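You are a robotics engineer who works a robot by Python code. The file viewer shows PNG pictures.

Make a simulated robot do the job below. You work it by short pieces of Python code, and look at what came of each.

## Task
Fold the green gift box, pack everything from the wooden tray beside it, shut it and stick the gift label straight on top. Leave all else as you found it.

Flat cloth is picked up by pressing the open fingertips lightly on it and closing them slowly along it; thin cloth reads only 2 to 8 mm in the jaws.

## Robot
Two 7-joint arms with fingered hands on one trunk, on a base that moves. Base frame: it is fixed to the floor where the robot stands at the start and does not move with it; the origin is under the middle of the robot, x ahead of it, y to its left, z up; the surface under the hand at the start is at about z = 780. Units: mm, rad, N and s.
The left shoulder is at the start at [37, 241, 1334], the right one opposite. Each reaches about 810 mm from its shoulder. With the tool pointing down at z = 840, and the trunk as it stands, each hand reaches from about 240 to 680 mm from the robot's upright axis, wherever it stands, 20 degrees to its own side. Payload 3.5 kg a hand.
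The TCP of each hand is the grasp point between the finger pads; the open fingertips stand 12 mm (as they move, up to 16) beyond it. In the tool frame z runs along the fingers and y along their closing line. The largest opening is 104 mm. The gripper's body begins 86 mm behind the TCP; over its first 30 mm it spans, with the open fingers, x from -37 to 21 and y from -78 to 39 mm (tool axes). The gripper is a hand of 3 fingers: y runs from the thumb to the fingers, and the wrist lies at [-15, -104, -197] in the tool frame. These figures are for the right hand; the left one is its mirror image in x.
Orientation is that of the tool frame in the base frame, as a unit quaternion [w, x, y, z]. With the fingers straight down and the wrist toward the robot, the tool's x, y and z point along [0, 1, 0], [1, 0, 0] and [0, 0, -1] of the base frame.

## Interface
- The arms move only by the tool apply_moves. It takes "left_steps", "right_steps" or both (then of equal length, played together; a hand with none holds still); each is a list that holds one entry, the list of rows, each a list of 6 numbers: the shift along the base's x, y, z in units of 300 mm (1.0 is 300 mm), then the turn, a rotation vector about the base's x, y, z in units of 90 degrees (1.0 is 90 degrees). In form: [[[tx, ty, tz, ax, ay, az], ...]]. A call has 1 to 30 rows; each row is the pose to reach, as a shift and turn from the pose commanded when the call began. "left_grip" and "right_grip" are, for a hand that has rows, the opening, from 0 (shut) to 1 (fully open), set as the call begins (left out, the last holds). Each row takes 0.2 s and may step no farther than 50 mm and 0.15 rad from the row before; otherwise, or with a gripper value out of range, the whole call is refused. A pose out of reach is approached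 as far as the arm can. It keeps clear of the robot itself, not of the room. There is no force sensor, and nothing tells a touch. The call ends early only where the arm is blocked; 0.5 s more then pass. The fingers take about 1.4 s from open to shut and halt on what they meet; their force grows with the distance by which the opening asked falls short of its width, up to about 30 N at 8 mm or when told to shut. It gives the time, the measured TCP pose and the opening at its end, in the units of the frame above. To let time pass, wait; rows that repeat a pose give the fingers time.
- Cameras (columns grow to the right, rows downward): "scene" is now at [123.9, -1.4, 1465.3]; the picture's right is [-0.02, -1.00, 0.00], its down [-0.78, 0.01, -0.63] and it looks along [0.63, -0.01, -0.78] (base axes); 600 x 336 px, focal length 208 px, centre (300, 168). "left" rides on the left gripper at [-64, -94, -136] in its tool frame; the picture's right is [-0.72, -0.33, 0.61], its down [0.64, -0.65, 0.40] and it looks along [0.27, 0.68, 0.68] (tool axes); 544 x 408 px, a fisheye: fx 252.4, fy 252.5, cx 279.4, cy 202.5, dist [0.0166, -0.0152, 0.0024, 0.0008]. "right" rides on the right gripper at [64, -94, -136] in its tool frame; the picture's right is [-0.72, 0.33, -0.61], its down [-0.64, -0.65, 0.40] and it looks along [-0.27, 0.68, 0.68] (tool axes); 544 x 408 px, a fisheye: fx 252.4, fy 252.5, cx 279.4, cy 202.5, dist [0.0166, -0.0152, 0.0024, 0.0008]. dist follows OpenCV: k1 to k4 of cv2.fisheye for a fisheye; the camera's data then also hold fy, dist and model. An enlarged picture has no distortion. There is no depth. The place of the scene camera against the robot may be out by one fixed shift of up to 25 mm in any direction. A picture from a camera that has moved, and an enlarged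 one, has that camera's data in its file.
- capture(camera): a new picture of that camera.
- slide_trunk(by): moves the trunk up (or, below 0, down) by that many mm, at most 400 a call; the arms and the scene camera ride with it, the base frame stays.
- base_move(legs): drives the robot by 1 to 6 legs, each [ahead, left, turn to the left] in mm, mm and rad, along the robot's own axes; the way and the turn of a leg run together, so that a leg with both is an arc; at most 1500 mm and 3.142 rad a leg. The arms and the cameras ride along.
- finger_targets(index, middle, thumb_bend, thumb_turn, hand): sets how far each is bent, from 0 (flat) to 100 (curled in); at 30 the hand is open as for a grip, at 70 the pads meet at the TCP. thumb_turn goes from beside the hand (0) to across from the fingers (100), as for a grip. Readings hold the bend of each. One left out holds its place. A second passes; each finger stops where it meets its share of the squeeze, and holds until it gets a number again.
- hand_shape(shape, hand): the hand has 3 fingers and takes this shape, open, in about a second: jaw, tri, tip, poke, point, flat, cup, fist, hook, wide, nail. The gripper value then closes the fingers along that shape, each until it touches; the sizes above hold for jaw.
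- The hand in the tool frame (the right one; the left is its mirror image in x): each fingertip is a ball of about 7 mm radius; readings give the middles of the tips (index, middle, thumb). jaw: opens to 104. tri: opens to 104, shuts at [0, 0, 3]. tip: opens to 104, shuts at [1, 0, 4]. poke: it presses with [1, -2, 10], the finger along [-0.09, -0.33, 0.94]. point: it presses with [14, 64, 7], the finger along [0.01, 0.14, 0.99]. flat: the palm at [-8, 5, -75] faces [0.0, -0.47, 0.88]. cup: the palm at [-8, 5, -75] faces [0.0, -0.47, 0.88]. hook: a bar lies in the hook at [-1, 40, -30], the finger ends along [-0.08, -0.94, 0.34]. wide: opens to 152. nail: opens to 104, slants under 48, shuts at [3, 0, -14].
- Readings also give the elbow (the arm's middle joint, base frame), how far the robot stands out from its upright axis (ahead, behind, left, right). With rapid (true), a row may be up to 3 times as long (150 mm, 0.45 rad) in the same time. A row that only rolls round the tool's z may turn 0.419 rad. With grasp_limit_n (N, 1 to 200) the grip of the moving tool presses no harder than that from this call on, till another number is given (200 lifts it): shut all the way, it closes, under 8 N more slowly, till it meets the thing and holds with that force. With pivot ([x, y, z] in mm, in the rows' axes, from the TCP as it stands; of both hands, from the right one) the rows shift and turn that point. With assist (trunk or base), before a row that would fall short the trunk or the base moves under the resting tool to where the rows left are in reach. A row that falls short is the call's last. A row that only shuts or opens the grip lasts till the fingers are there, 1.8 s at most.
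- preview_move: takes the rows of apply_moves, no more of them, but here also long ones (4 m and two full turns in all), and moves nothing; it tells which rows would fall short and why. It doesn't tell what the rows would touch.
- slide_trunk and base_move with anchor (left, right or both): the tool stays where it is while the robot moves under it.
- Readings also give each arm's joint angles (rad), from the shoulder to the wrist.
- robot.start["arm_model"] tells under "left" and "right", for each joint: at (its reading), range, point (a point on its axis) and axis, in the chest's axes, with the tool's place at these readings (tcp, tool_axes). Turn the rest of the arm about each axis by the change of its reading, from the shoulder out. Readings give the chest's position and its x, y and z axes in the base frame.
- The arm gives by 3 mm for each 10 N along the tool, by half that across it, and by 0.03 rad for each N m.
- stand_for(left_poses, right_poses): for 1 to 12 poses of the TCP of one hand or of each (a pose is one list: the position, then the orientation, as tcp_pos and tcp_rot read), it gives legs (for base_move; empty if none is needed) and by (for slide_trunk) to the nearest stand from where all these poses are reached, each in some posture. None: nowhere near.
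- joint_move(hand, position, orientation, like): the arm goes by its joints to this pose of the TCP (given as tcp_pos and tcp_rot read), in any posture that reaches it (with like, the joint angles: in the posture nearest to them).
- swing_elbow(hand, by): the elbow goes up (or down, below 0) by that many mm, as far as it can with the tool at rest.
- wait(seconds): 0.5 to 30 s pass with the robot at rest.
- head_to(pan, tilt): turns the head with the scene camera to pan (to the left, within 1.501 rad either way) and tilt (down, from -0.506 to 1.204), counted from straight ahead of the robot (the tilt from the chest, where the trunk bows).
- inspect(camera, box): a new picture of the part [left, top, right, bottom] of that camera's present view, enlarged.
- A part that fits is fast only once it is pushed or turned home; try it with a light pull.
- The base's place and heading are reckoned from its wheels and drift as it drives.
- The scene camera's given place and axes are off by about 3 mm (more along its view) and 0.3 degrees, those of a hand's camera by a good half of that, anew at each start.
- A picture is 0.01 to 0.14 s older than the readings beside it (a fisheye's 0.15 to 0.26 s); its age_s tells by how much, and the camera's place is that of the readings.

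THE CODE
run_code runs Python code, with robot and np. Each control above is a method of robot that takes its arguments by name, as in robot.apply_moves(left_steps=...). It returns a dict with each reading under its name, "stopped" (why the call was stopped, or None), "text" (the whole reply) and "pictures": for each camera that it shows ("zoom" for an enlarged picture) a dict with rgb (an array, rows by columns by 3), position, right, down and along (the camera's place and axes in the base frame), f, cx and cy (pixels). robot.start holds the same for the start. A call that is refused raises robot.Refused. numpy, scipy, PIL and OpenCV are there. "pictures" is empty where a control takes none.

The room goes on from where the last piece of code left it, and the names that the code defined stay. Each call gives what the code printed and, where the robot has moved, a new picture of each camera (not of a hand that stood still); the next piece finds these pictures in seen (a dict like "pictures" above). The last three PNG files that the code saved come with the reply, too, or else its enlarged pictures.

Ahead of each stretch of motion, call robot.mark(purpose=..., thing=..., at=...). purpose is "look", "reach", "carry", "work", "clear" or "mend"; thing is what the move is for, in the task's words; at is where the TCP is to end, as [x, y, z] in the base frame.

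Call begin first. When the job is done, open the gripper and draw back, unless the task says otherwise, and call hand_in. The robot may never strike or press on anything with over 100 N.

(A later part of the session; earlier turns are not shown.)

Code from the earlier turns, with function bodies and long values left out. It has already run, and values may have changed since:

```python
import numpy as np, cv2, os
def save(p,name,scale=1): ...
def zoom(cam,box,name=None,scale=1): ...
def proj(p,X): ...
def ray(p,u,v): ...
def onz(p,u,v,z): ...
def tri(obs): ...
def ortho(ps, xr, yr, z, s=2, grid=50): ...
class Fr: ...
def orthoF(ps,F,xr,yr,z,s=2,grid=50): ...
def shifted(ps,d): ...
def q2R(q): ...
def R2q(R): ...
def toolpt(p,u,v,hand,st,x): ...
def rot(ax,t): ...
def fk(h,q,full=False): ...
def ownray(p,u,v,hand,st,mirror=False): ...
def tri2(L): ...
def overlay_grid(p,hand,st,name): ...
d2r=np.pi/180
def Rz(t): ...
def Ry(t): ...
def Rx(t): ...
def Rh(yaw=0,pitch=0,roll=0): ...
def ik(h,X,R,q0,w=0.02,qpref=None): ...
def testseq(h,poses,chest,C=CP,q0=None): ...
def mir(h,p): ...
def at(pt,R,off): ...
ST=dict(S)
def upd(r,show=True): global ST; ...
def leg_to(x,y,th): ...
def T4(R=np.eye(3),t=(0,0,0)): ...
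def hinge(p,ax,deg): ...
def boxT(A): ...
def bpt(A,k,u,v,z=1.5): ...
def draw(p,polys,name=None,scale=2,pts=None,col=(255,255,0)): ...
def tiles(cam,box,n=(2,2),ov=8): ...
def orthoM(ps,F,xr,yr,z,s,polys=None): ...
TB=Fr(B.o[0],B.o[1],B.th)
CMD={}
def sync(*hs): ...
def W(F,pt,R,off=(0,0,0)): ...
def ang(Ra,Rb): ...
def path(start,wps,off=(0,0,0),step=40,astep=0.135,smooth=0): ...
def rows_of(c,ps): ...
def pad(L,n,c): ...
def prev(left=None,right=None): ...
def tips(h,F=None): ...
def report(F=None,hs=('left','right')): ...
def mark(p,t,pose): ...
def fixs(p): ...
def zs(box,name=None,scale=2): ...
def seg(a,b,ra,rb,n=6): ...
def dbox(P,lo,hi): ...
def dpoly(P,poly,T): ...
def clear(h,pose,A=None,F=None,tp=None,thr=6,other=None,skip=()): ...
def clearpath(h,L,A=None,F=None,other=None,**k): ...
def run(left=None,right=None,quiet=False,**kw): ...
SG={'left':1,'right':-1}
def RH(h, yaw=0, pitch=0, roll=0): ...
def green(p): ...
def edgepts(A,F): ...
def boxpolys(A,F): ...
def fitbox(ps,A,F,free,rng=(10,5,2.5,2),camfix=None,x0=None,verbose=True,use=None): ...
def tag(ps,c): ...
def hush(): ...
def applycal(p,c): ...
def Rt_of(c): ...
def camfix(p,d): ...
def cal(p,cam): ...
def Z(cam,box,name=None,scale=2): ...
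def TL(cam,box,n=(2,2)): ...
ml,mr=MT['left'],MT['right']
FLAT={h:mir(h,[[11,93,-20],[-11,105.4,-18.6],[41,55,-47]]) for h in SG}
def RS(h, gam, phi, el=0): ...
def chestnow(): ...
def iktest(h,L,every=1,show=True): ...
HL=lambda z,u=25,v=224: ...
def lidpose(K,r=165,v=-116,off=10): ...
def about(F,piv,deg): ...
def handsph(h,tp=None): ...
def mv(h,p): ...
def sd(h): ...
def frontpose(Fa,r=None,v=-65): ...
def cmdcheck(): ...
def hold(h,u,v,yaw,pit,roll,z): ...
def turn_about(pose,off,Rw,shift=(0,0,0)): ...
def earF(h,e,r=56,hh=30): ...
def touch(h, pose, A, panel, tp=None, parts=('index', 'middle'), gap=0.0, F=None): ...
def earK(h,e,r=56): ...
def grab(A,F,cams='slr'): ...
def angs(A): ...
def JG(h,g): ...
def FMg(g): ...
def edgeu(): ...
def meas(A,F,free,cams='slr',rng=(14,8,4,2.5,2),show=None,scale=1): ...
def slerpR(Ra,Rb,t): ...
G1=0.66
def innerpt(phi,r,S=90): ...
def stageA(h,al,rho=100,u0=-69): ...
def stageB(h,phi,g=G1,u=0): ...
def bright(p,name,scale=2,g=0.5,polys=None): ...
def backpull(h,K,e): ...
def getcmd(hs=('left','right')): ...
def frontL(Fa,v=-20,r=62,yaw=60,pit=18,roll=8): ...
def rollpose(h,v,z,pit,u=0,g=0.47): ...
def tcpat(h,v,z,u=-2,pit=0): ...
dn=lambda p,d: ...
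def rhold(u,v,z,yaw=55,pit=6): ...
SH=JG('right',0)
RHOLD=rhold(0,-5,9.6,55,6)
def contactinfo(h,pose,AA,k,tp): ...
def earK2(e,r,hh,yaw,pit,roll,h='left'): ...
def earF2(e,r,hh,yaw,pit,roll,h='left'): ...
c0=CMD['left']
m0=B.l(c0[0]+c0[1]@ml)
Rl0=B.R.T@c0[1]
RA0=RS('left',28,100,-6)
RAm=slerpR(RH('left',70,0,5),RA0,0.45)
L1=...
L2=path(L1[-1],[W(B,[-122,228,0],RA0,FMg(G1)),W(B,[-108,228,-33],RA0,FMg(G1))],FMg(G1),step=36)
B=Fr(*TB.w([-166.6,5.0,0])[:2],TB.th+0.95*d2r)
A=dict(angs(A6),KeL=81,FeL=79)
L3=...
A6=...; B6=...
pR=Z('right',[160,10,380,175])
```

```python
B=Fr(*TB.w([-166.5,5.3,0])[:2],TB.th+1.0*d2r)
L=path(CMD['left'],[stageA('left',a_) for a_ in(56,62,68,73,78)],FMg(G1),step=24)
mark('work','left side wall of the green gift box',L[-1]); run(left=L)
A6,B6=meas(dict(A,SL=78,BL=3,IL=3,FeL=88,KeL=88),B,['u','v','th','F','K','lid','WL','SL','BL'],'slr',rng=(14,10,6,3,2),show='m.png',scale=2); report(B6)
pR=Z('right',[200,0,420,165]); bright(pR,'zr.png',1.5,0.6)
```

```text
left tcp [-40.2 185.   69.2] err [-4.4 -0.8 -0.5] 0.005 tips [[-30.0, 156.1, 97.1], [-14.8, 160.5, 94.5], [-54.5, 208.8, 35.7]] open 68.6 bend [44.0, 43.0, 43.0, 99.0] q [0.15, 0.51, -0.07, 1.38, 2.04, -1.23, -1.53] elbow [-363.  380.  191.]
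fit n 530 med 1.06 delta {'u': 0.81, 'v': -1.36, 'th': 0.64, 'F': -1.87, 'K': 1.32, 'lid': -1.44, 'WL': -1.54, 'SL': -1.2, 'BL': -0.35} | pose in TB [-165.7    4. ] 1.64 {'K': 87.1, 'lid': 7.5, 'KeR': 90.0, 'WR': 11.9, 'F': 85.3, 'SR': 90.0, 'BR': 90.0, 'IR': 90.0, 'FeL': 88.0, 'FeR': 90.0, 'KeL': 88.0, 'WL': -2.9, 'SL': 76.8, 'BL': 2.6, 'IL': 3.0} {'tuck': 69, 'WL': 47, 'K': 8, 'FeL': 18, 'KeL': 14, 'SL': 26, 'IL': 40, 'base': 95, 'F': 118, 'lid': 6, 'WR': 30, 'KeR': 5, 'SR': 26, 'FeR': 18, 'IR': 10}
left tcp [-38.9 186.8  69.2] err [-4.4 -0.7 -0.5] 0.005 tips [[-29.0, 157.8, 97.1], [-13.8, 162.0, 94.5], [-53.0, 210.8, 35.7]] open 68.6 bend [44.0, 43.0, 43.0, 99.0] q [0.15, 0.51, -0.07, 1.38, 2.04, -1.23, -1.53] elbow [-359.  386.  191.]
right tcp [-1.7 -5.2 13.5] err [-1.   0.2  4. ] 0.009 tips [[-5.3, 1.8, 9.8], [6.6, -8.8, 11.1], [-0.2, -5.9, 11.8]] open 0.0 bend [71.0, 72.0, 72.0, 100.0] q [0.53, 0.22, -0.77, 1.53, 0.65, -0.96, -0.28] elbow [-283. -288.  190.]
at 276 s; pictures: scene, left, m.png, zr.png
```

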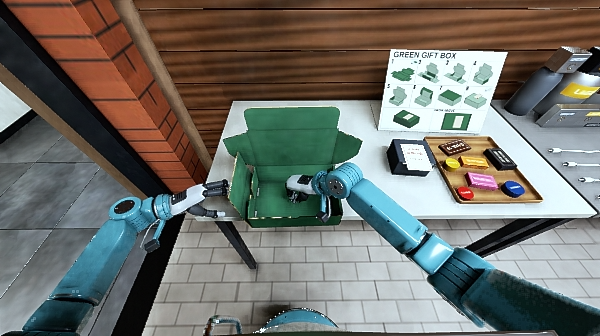

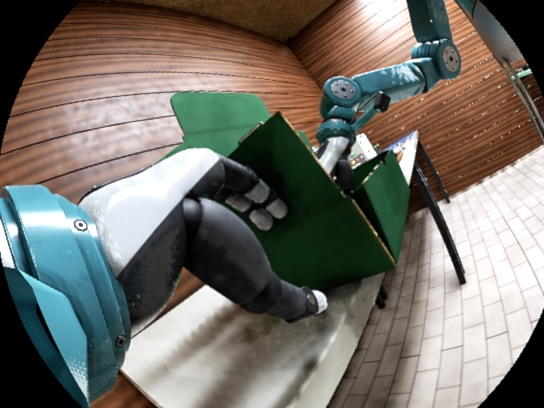

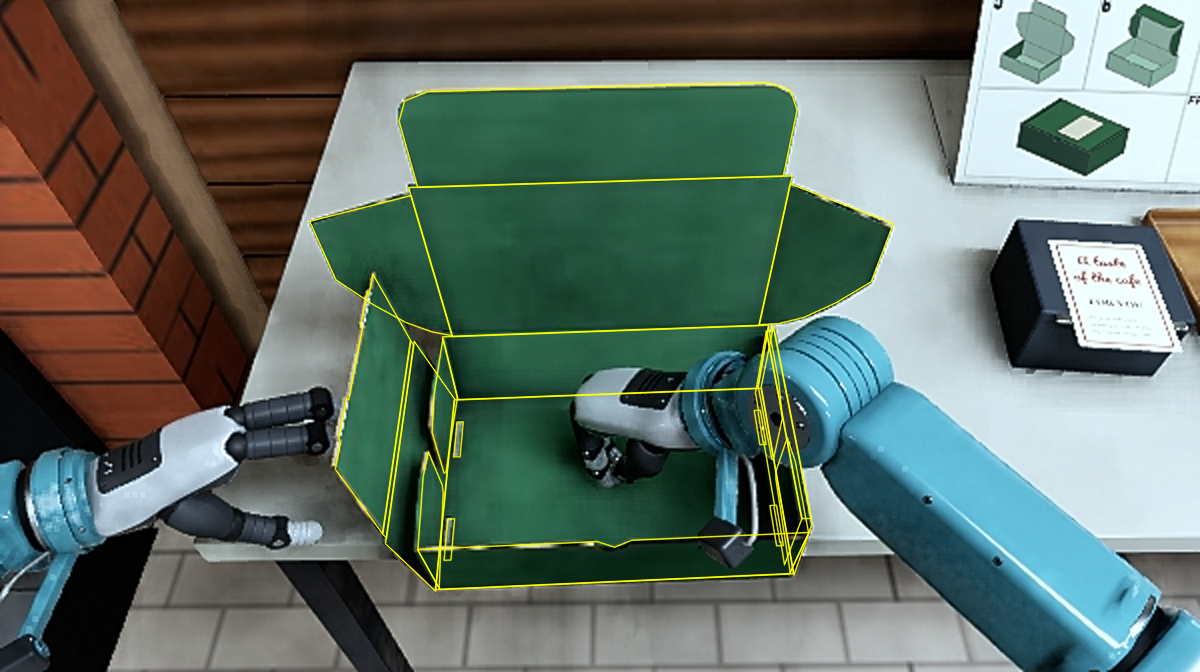

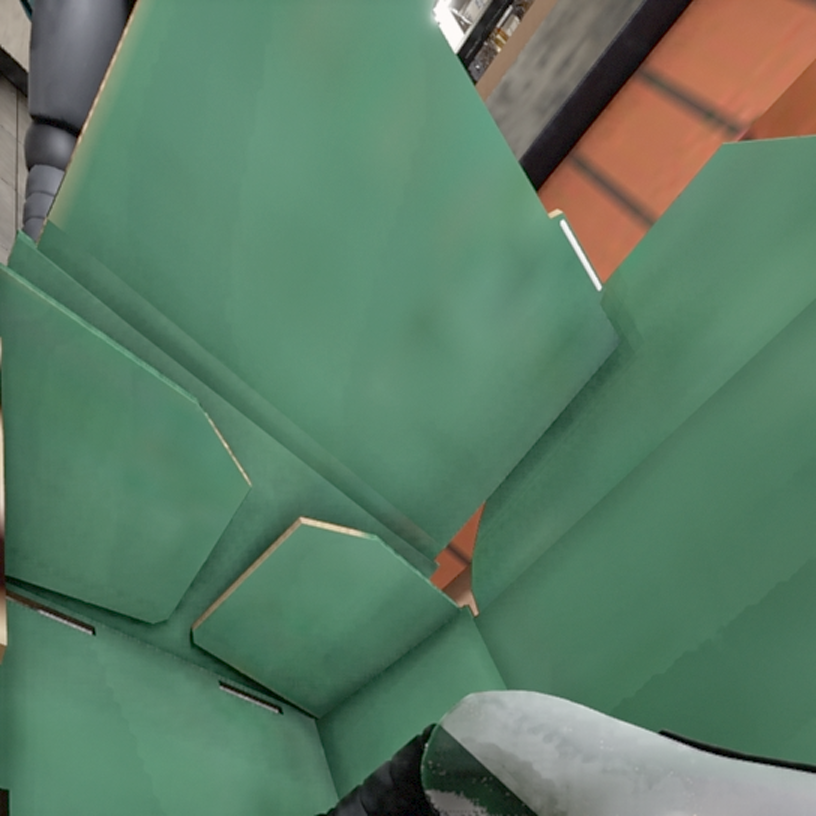

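```python
B=Fr(*TB.w([-166.2,4.8,0])[:2],TB.th+1.3*d2r); A=dict(A,F=85.5,K=86.5,lid=8.3,FeL=90,KeL=90,SL=90)
Ract=(np.array(ST['right_tcp_pos']),q2R(ST['right_tcp_rot']))
for p in (55,70,90,110,130): print(p,clear('right',Ract,dict(A,BL=p/2,IL=p/2),B,thr=25,skip=('base',)))
PB=[stageA('left',a_) for a_ in(84,90)]+[stageB('left',p,u=2) for p in(25,40,55,68,80)]
LA=path(CMD['left'],PB,FMg(G1),step=22)
LB=path(LA[-1],[rollpose('left',77,86,14,u=3),rollpose('left',74.5,68,5,u=2)],FMg(0.47),step=10)
LC=path(LB[-1],[rollpose('left',74.5,46,0,u=1)],FMg(0.47),step=8)
clearpath('left',LA,A,B,tp=JG('left',G1),other=(Ract,SH),skip=('IL','BL'),thr=8)
clearpath('left',LB+LC,A,B,tp=JG('left',0.47),other=(Ract,SH),skip=('IL','BL'),thr=8)
r=prev(left=LA+LB+LC)
```

```text
55 {'index/table': 2.8, 'middle/table': 4.1, 'thumb/table': 4.3}
70 {'index/table': 2.8, 'middle/table': 4.1, 'thumb/table': 4.3}
90 {'index/table': 2.8, 'index/IL': 20.0, 'middle/table': 4.1, 'thumb/table': 4.3}
110 {'index/table': 2.8, 'middle/table': 4.1, 'thumb/table': 4.3}
130 {'index/table': 2.8, 'middle/table': 4.1, 'thumb/table': 4.3}
left clearance {}
left clearance {'thumb/SL': (-0.5, 7), 'thumb/KeL': (6.1, 4), 'middle/o_index': (16.7, 7), 'thumb/FeL': (6.0, 7)}
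16 rows; every row is in reach
left fingertips at the last pose, as now bent (base frame): [[540.0, 370.0, 825.0], [556.0, 368.0, 825.0], [552.0, 453.0, 826.0]]
at 276 s; pictures: scene
```

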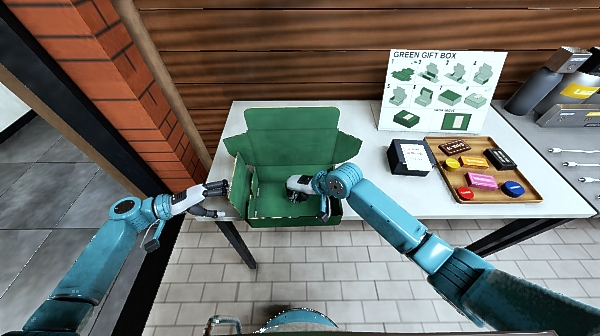

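```python
mark('work','left inner wall of the green gift box',LA[-1]); run(left=LA)
A6,B6=meas(dict(A,BL=40,IL=40),B,['u','v','th','F','K','SL','BL'],'slr',rng=(10,6,3,2),show='m.png',scale=2); report(B6)
pR=Z('right',[180,10,380,170]); bright(pR,'zr.png',1.5,0.5)
```

```text
left tcp [ -3.6 114.8  86.4] err [-2.2 -0.6  1.1] 0.01 tips [[-5.6, 75.4, 103.6], [10.8, 78.4, 103.4], [-6.8, 151.0, 62.5]] open 69.6 bend [43.0, 44.0, 43.0, 99.0] q [0.48, 0.5, -0.38, 1.44, 1.69, -1.25, -1.34] elbow [-279.  369.  215.]
fit n 457 med 0.73 delta {'u': -0.12, 'v': -0.92, 'th': -0.51, 'F': -0.19, 'K': -0.15, 'SL': -1.26, 'BL': -5.02} | pose in TB [-166.3    3.9] 0.79 {'K': 86.4, 'lid': 8.3, 'KeR': 90.0, 'WR': 11.9, 'F': 85.3, 'SR': 90.0, 'BR': 90.0, 'IR': 90.0, 'FeL': 90.0, 'FeR': 90.0, 'KeL': 90.0, 'WL': -1.3, 'SL': 88.7, 'BL': 35.0, 'IL': 40.0} {'tuck': 73, 'WL': 40, 'K': 16, 'SL': 27, 'IL': 9, 'base': 72, 'F': 102, 'FeL': 22, 'lid': 11, 'WR': 37, 'SR': 14, 'IR': 7, 'FeR': 6, 'KeL': 21}
left tcp [ -4.5 115.7  86.4] err [-2.2 -0.6  1.1] 0.01 tips [[-6.1, 76.3, 103.6], [10.2, 79.4, 103.4], [-8.0, 151.9, 62.5]] open 69.6 bend [43.0, 44.0, 43.0, 99.0] q [0.48, 0.5, -0.38, 1.44, 1.69, -1.25, -1.34] elbow [-282.  367.  215.]
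right tcp [-0.4 -5.2 14.1] err [-0.4  0.1  4.6] 0.008 tips [[-4.1, 1.7, 10.4], [8.0, -8.7, 11.7], [1.1, -5.9, 12.4]] open 0.0 bend [71.0, 72.0, 72.0, 100.0] q [0.53, 0.22, -0.77, 1.53, 0.65, -0.96, -0.28] elbow [-274. -295.  188.]
at 278 s; pictures: scene, left, m.png, zr.png
```

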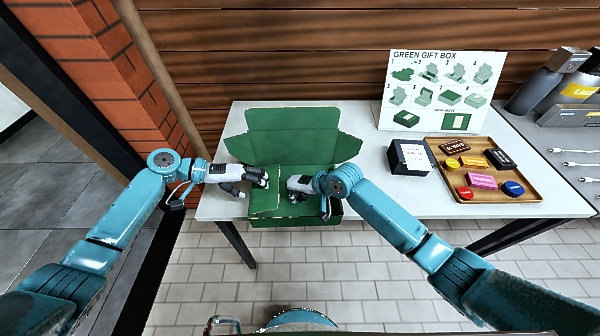

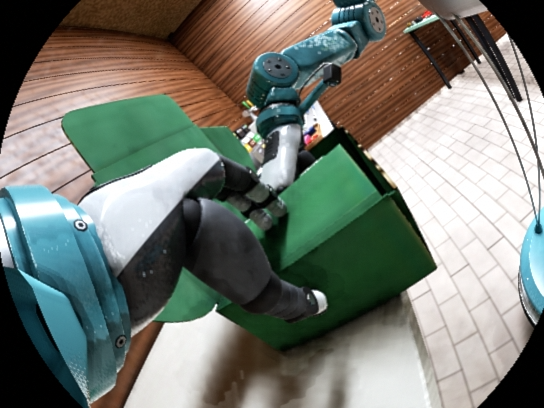

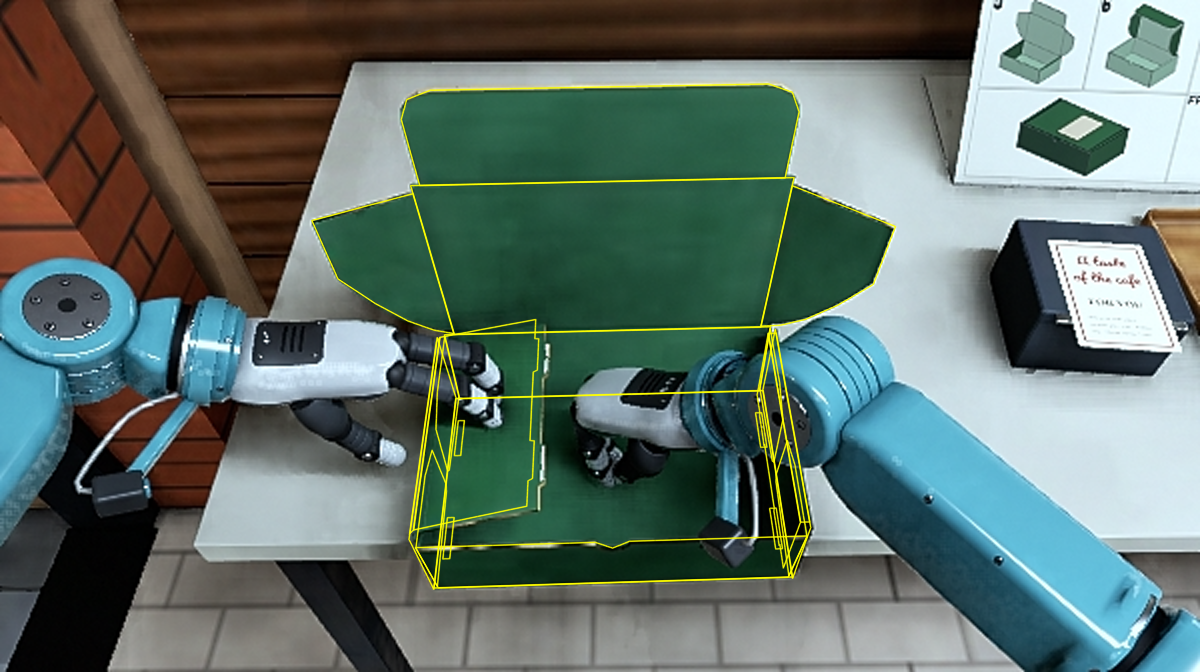

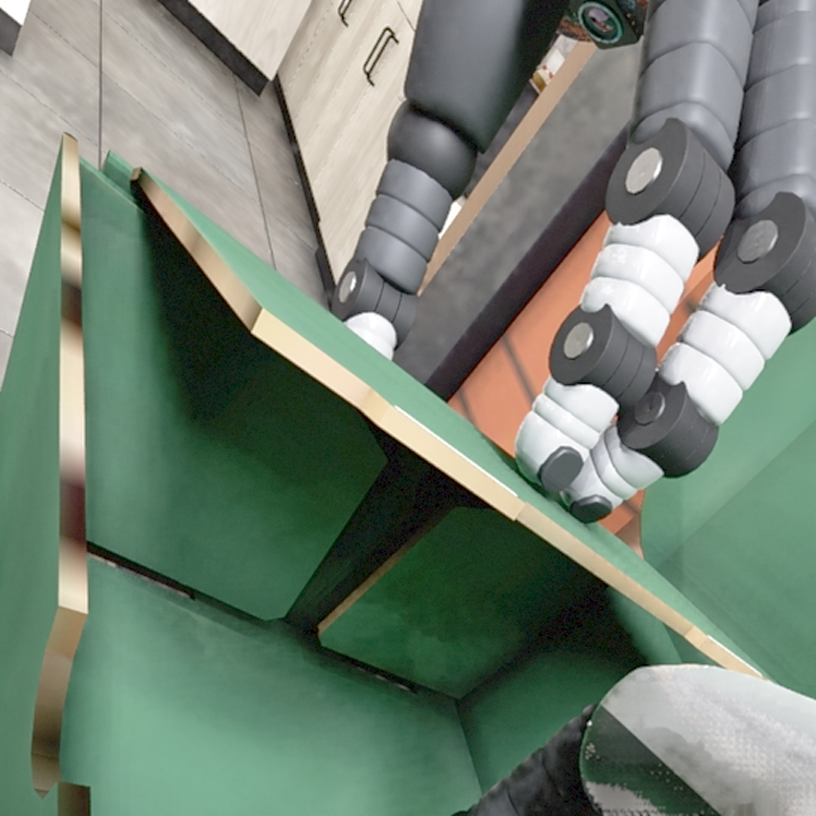

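```python
B=Fr(*TB.w([-166.3,4.3,0])[:2],TB.th+0.9*d2r)
LB=path(CMD['left'],[rollpose('left',77,86,14,u=4),rollpose('left',74.5,68,5,u=3)],FMg(0.47),step=10)
mark('work','left inner wall of the green gift box',LB[-1]); r=run(left=LB,left_grip=0.47)
e=np.array(ST['left_tcp_pos'])-CMD['left'][0]
if not r['stopped'] and e[2]<3.5:
    LC=path(CMD['left'],[rollpose('left',74.5,46,0,u=2)],FMg(0.47),step=8); r=run(left=LC)
pR=Z('right',[180,10,380,170]); bright(pR,'zr.png',1.5,0.5)
bright(Z('scene',[230,150,350,235]),'zs.png',1.5,0.6)
```

```text
left tcp [  0.1 106.5  70.8] err [-2.9  0.4  1.6] 0.008 tips [[-4.8, 74.0, 68.8], [11.1, 76.1, 70.7], [-0.1, 140.6, 64.9]] open 49.2 bend [50.0, 52.0, 53.0, 100.0] q [0.69, 0.48, -0.64, 1.49, 1.32, -1.34, -1.05] elbow [-232.  357.  234.]
left tcp [ -0.7 106.3  50.7] err [-2.7  0.3  0.7] 0.01 tips [[-6.1, 75.0, 46.8], [9.9, 74.7, 46.2], [-0.9, 139.3, 48.1]] open 49.0 bend [51.0, 51.0, 51.0, 100.0] q [0.7, 0.46, -0.7, 1.47, 1.24, -1.33, -1.01] elbow [-230.  348.  236.]
at 281 s; pictures: scene, left, zr.png, zs.png
```

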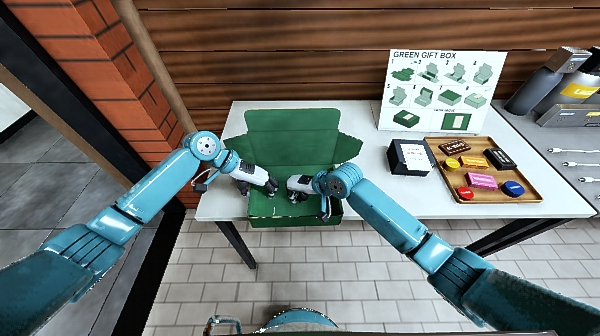

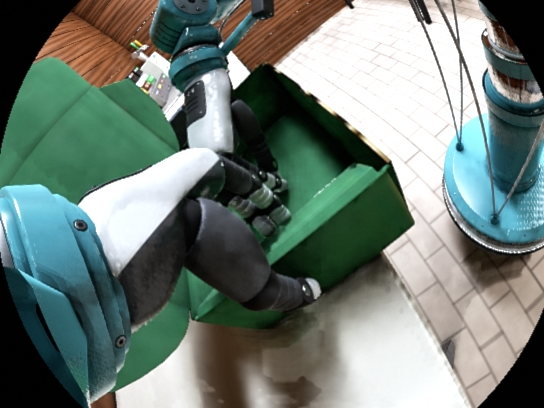

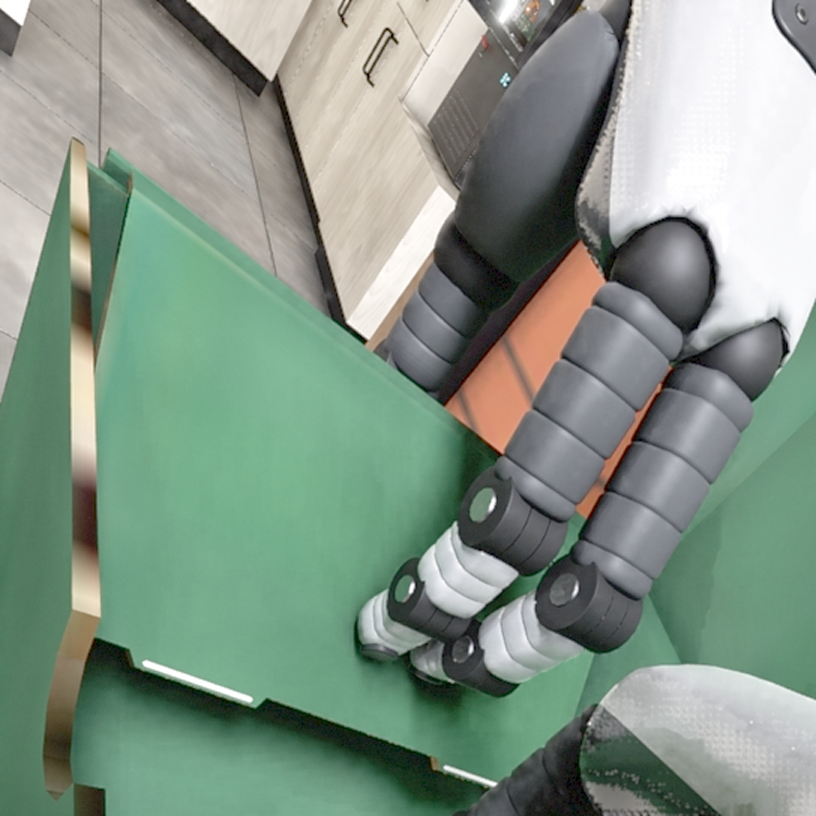

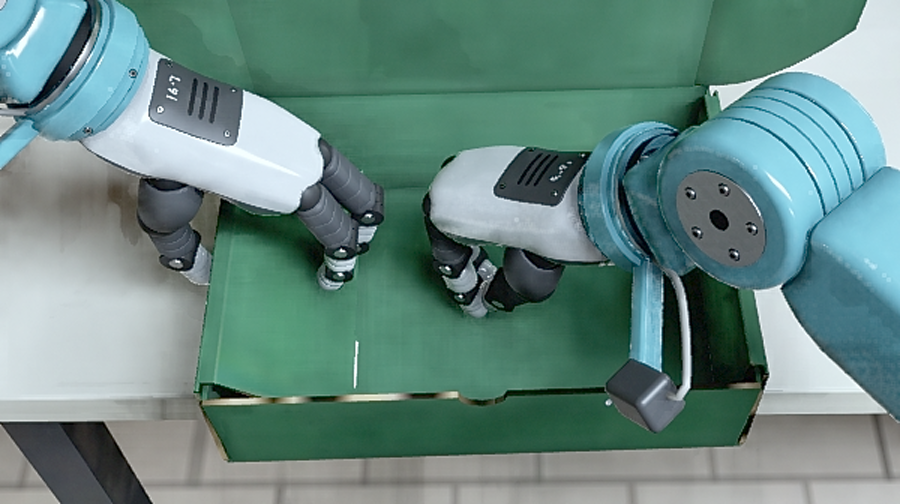

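```python
L=[tcpat('left',v,z,u=2) for v,z in [(108,49),(111,47),(114,45),(117,42),(120,39),(122.5,37),(124.5,36),(124.7,36),(124.7,35),(124.7,33),(124.7,31),(124.7,30)]]
mark('work','tabs of the left inner wall',L[-1]); r=run(left=L,left_grip=0.0)
pR=Z('right',[180,10,380,170]); bright(pR,'zr.png',1.5,0.5)
```

```text
left tcp [ -1.3 125.1  30. ] err [-3.3  0.4  0. ] 0.013 tips [[-6.7, 93.0, 25.3], [9.4, 93.6, 25.5], [-1.3, 134.5, 27.0]] open 28.8 bend [51.0, 51.0, 69.0, 100.0] q [0.68, 0.48, -0.69, 1.42, 1.25, -1.3, -1.09] elbow [-240.  353.  234.]
at 284 s; pictures: scene, left, zr.png
```

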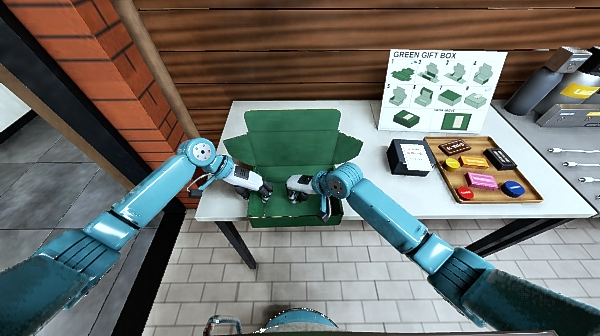

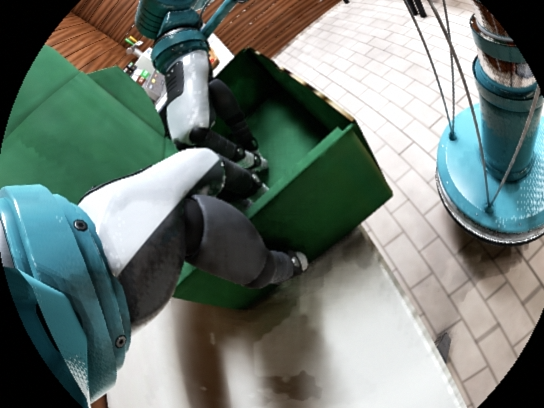

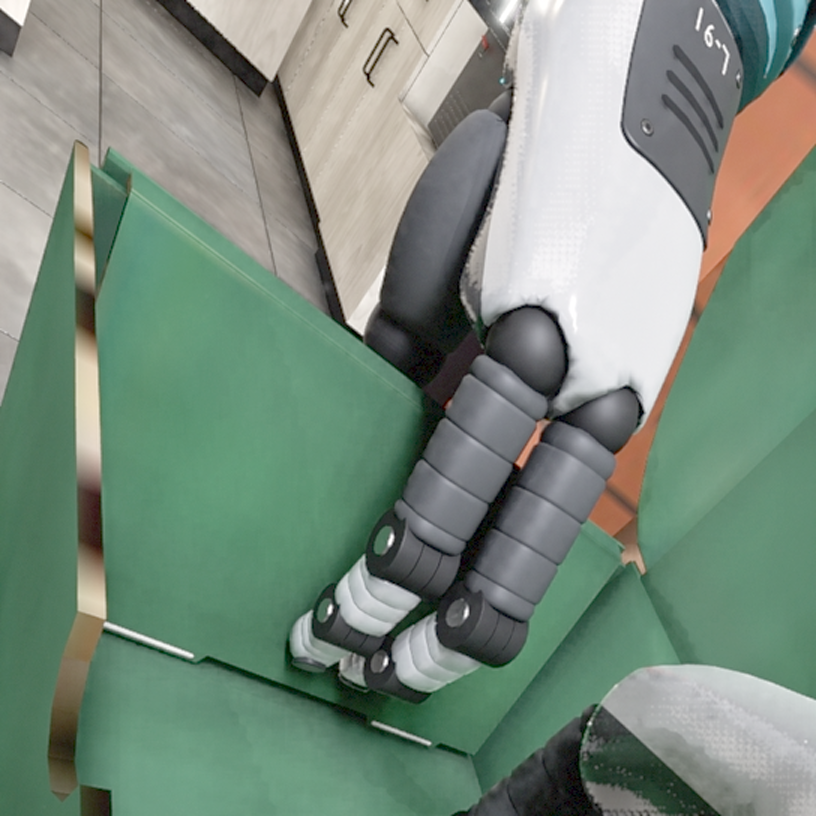

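```python
upd(robot.wait(seconds=1.0),False); report()
pR=Z('right',[180,10,380,170]); bright(pR,'zr.png',1.5,0.5)
```

```text
left tcp [ -1.2 127.6  28.6] err [-3.2  2.9 -1.4] 0.015 tips [[-7.0, 109.2, 25.6], [10.0, 107.9, 26.1], [-2.3, 126.6, 28.5]] open 15.8 bend [62.0, 61.0, 73.0, 100.0] q [0.68, 0.48, -0.69, 1.42, 1.25, -1.31, -1.1] elbow [-239.  357.  230.]
right tcp [-1.5 -5.2 14.1] err [-1.5  0.5  4.6] 0.01 tips [[-6.0, 1.2, 10.3], [7.6, -7.6, 12.0], [-0.0, -5.9, 12.4]] open 0.0 bend [71.0, 71.0, 72.0, 100.0] q [0.53, 0.22, -0.77, 1.53, 0.65, -0.96, -0.28] elbow [-278. -293.  192.]
at 285 s; pictures: scene, left, zr.png
```

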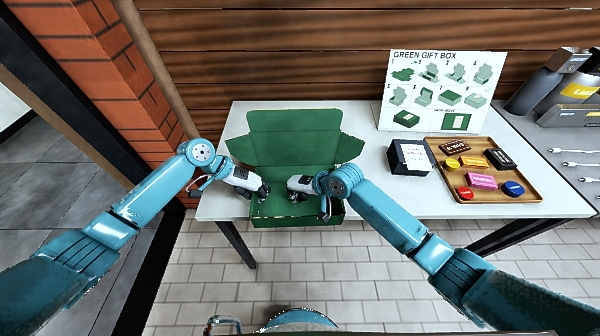

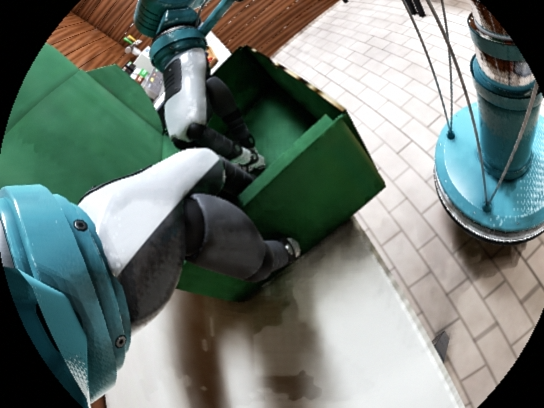

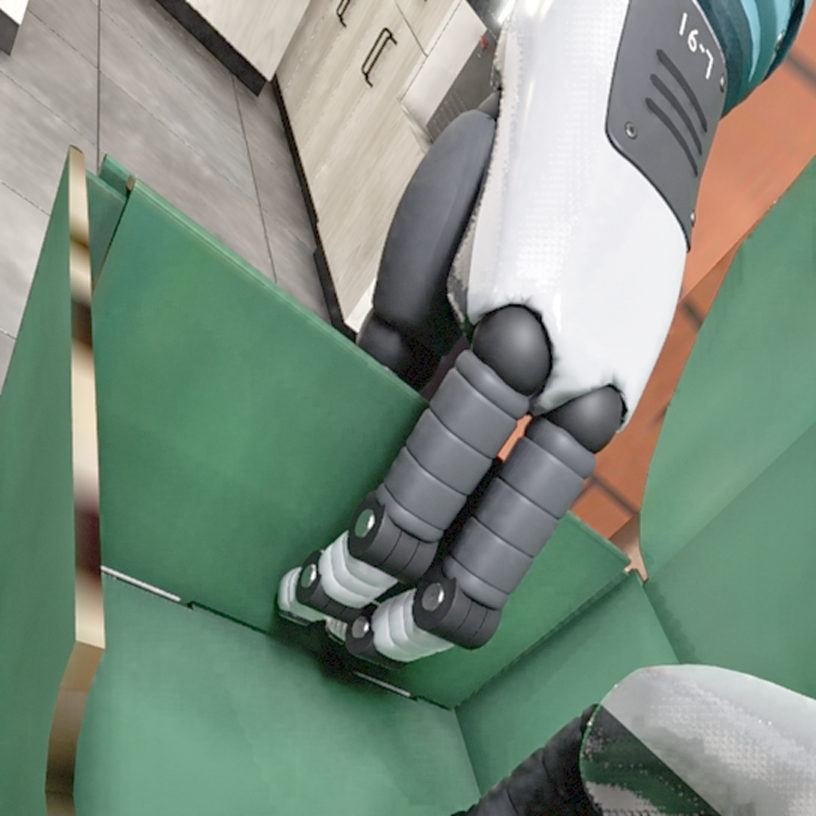

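```python
A=dict(A,BL=90,IL=90,SL=90)
A6,B6=meas(A,B,['u','v','th','F','K','SL','lid'],'slr',rng=(14,10,6,3,2),show='m.png',scale=2); report(B6); print(ST['left_fingertips'])
pR=Z('right',[195,100,300,165]); bright(pR,'zr.png',1.5,0.5)
pS=Z('scene',[245,180,285,222]); bright(pS,'zs.png',1.5,0.4)
```

```text
fit n 643 med 1.07 delta {'u': -0.38, 'v': -6.39, 'th': 0.3, 'F': 0.42, 'K': 4.06, 'SL': -2.75, 'lid': -3.84} | pose in TB [-166.6   -2.1] 1.2 {'K': 90.6, 'lid': 4.5, 'KeR': 90.0, 'WR': 11.9, 'F': 85.9, 'SR': 90.0, 'BR': 90.0, 'IR': 90.0, 'FeL': 90.0, 'FeR': 90.0, 'KeL': 90.0, 'WL': -1.3, 'SL': 87.2, 'BL': 90.0, 'IL': 90.0} {'tuck': 50, 'WL': 42, 'K': 26, 'SL': 53, 'base': 85, 'F': 157, 'FeL': 45, 'KeL': 29, 'lid': 9, 'WR': 56, 'SR': 23, 'FeR': 14, 'IR': 18, 'KeR': 5, 'IL': 31}
left tcp [ -0.1 134.   28.6] err [-3.2  2.9 -1.4] 0.015 tips [[-6.1, 115.6, 25.6], [10.9, 114.2, 26.1], [-1.2, 133.0, 28.5]] open 15.8 bend [62.0, 61.0, 73.0, 100.0] q [0.68, 0.48, -0.69, 1.42, 1.25, -1.31, -1.1] elbow [-237.  365.  230.]
right tcp [-1.1  1.2 14.1] err [-1.5  0.5  4.6] 0.01 tips [[-5.6, 7.6, 10.3], [8.0, -1.2, 12.0], [0.3, 0.5, 12.4]] open 0.0 bend [71.0, 71.0, 72.0, 100.0] q [0.53, 0.22, -0.77, 1.53, 0.65, -0.96, -0.28] elbow [-279. -285.  192.]
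[[-6.0, 18.4, 2.8], [11.0, 19.8, 2.4], [-1.1, 1.0, 0.1]]
at 285 s; pictures: m.png, zr.png, zs.png
```

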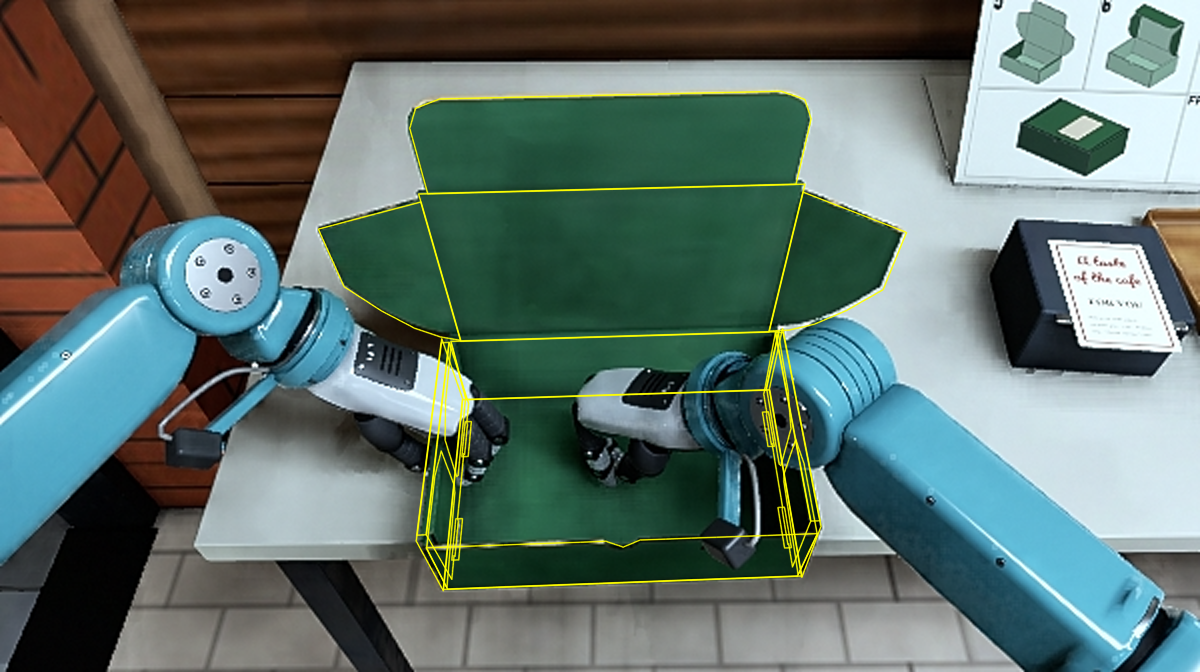

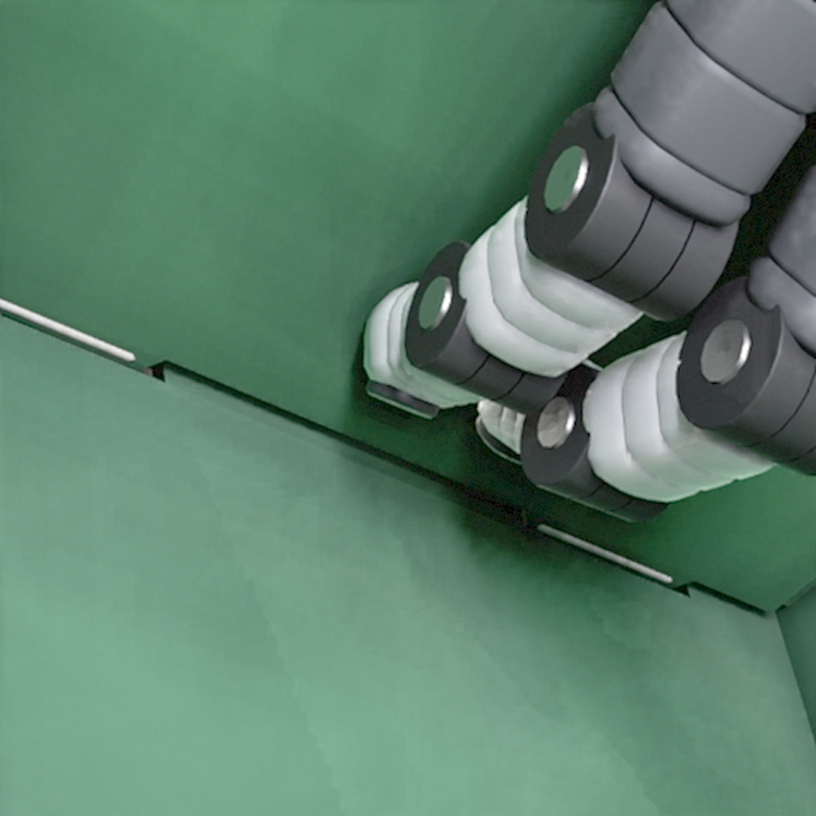

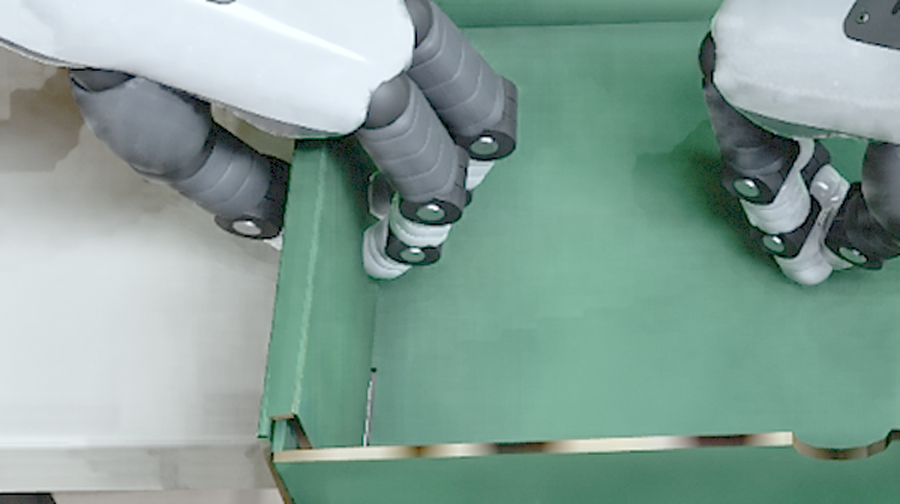

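```python
c=CMD['left']
L=[dn(c,2.5),dn(c,5),dn(c,7.5),dn(c,7.5)]
mark('work','tabs of the left inner wall',L[-1]); r=run(left=L)
pR=Z('right',[195,100,300,165]); bright(pR,'zr.png',1.5,0.5)
pR=Z('right',[280,340,380,408]); bright(pR,'zr2.png',1.5,0.35)
```

```text
left tcp [ -1.7 127.2  26.2] err [-3.7  2.5  3.7] 0.01 tips [[-7.5, 108.7, 23.3], [9.7, 107.5, 25.0], [-2.8, 126.1, 26.1]] open 16.4 bend [62.0, 62.0, 73.0, 100.0] q [0.67, 0.48, -0.69, 1.41, 1.26, -1.3, -1.11] elbow [-239.  354.  232.]
at 286 s; pictures: scene, zr.png, zr2.png
```

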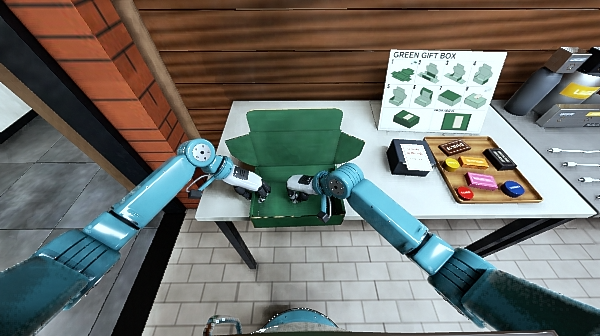

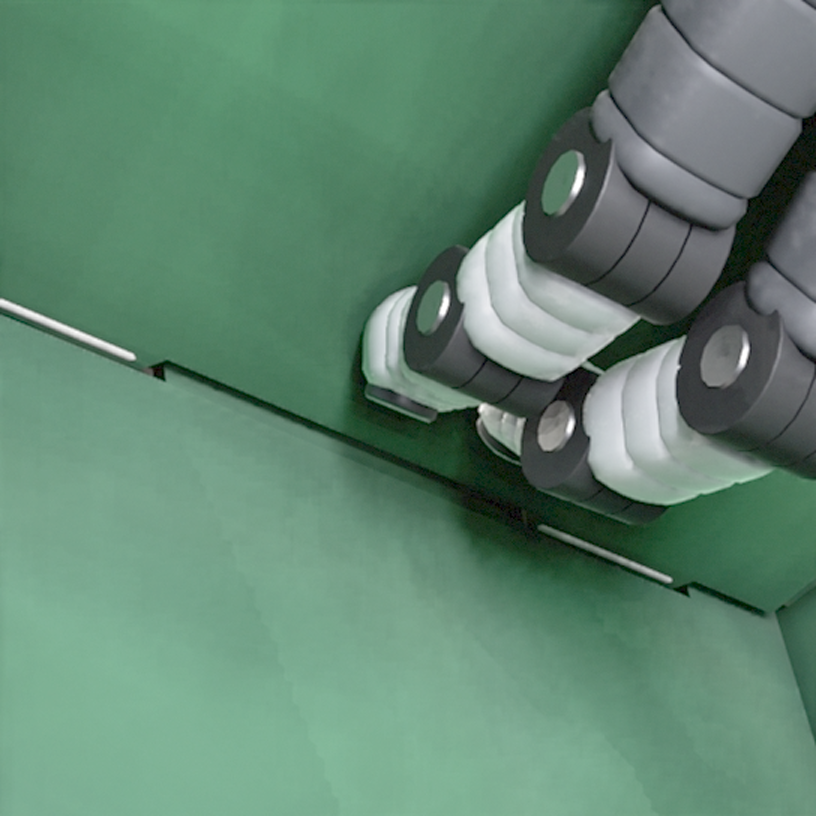

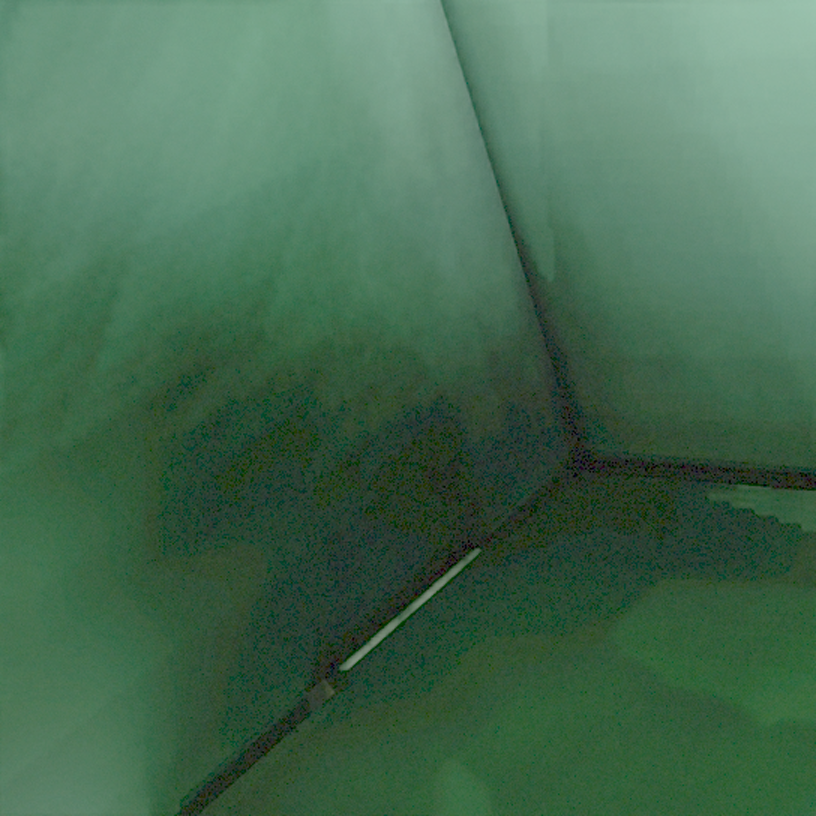

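```python
B=Fr(*TB.w([-166.6,-2.5,0])[:2],TB.th+1.1*d2r); A=dict(A,K=88,lid=7,F=86)
c=CMD['left']; sh=B.R@np.array([0,0,0.])
L=[dn(c,-3),dn(c,-5),dn(c,-5),dn(c,-5),dn(c,-5)]
mark('clear','left inner wall of the green gift box',L[-1])
r=run(left=L,left_grip=0.4)
pR=Z('right',[195,100,300,165]); bright(pR,'zr.png',1.5,0.5)
pR=Z('right',[185,20,245,80]); bright(pR,'zr2.png',1.2,0.6)
```

```text
left tcp [  0.1 130.6  28.2] err [-2.8 -0.9  0.7] 0.01 tips [[-5.9, 101.1, 24.3], [11.1, 100.5, 22.7], [0.3, 159.2, 25.2]] open 45.5 bend [52.0, 52.0, 52.0, 100.0] q [0.68, 0.47, -0.69, 1.41, 1.25, -1.3, -1.1] elbow [-236.  363.  230.]
at 288 s; pictures: scene, left, zr.png, zr2.png
```

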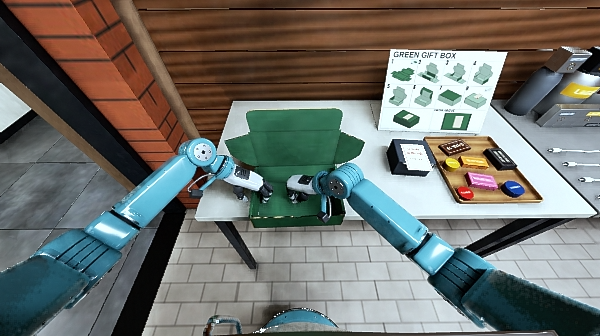

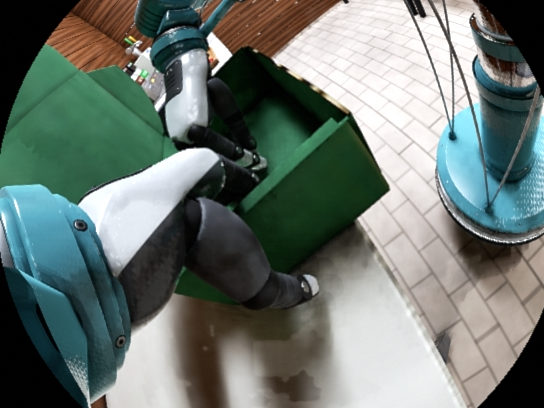

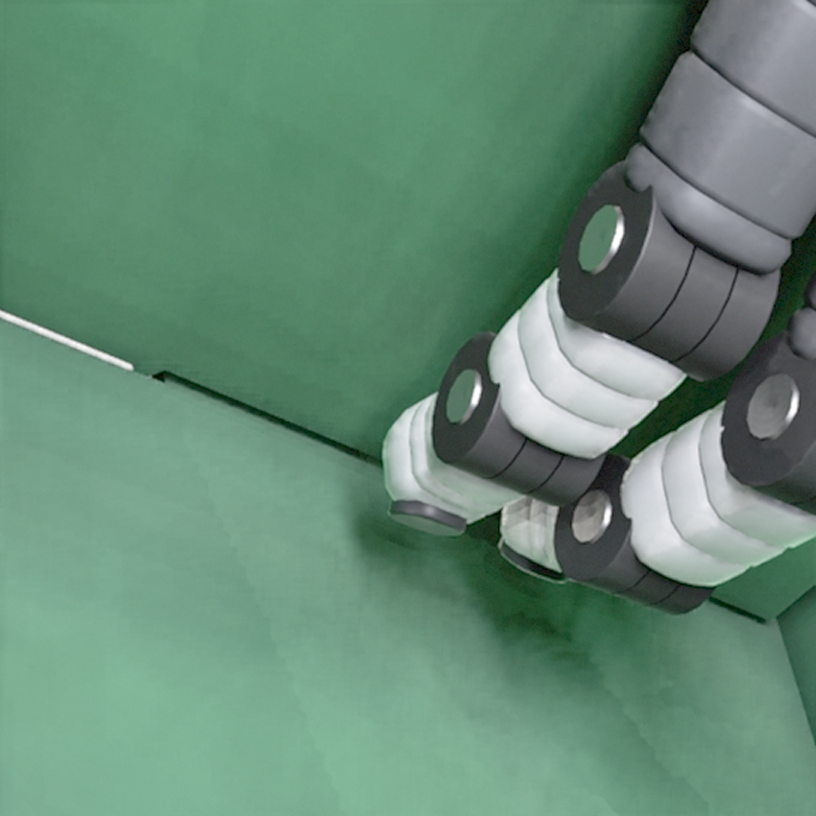

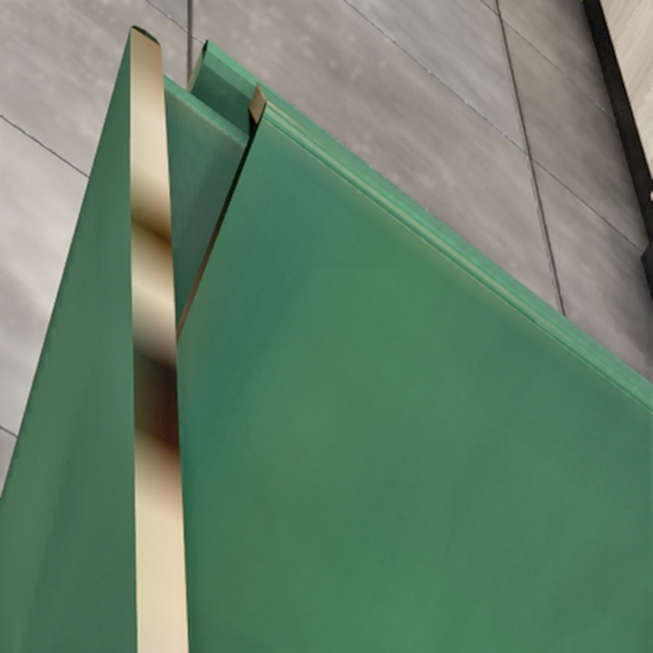

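```python
sync('left'); tp=np.array(ST['left_fingertips']); fm=(tp[0]+tp[1])/2; print(tp)
def fpose(h,u,v,z,fm,pit=0,yaw=90): return W(B,[u,SG[h]*v,z],RH(h,yaw,pit,0),fm)
L=path(CMD['left'],[fpose('left',1,102,98,fm),fpose('left',1,124,101,fm),fpose('left',1,124,92,fm)],fm,step=26)
clearpath('left',L,A,B,thr=5)
mark('reach','top of the left side wall',L[-1]); run(left=L)
pS=Z('scene',[235,165,285,215]); bright(pS,'zs.png',1.5,0.6)
pL=Z('left',[180,90,340,220]); bright(pL,'zl.png',1.2,0.6)
```

```text
[[ -6.1  29.5   3.7]
 [ 10.9  30.2   5.5]
 [  0.2 -28.6   3.1]]
left clearance {'index/SL': (5.0, 4), 'index/BL': (3.8, 4), 'index/IL': (4.6, 4), 'middle/SL': (3.6, 4), 'middle/BL': (2.0, 4), 'middle/IL': (2.7, 4)}
left tcp [ -1.1 154.7  94.2] err [ 0.3  0.8 -2.4] 0.011 tips [[-7.0, 126.3, 90.6], [10.4, 126.5, 90.5], [-1.1, 183.3, 91.0]] open 43.1 bend [54.0, 54.0, 53.0, 100.0] q [0.72, 0.56, -0.62, 1.56, 1.34, -1.43, -1.0] elbow [-233.  384.  252.]
at 289 s; pictures: scene, left, zs.png, zl.png
```

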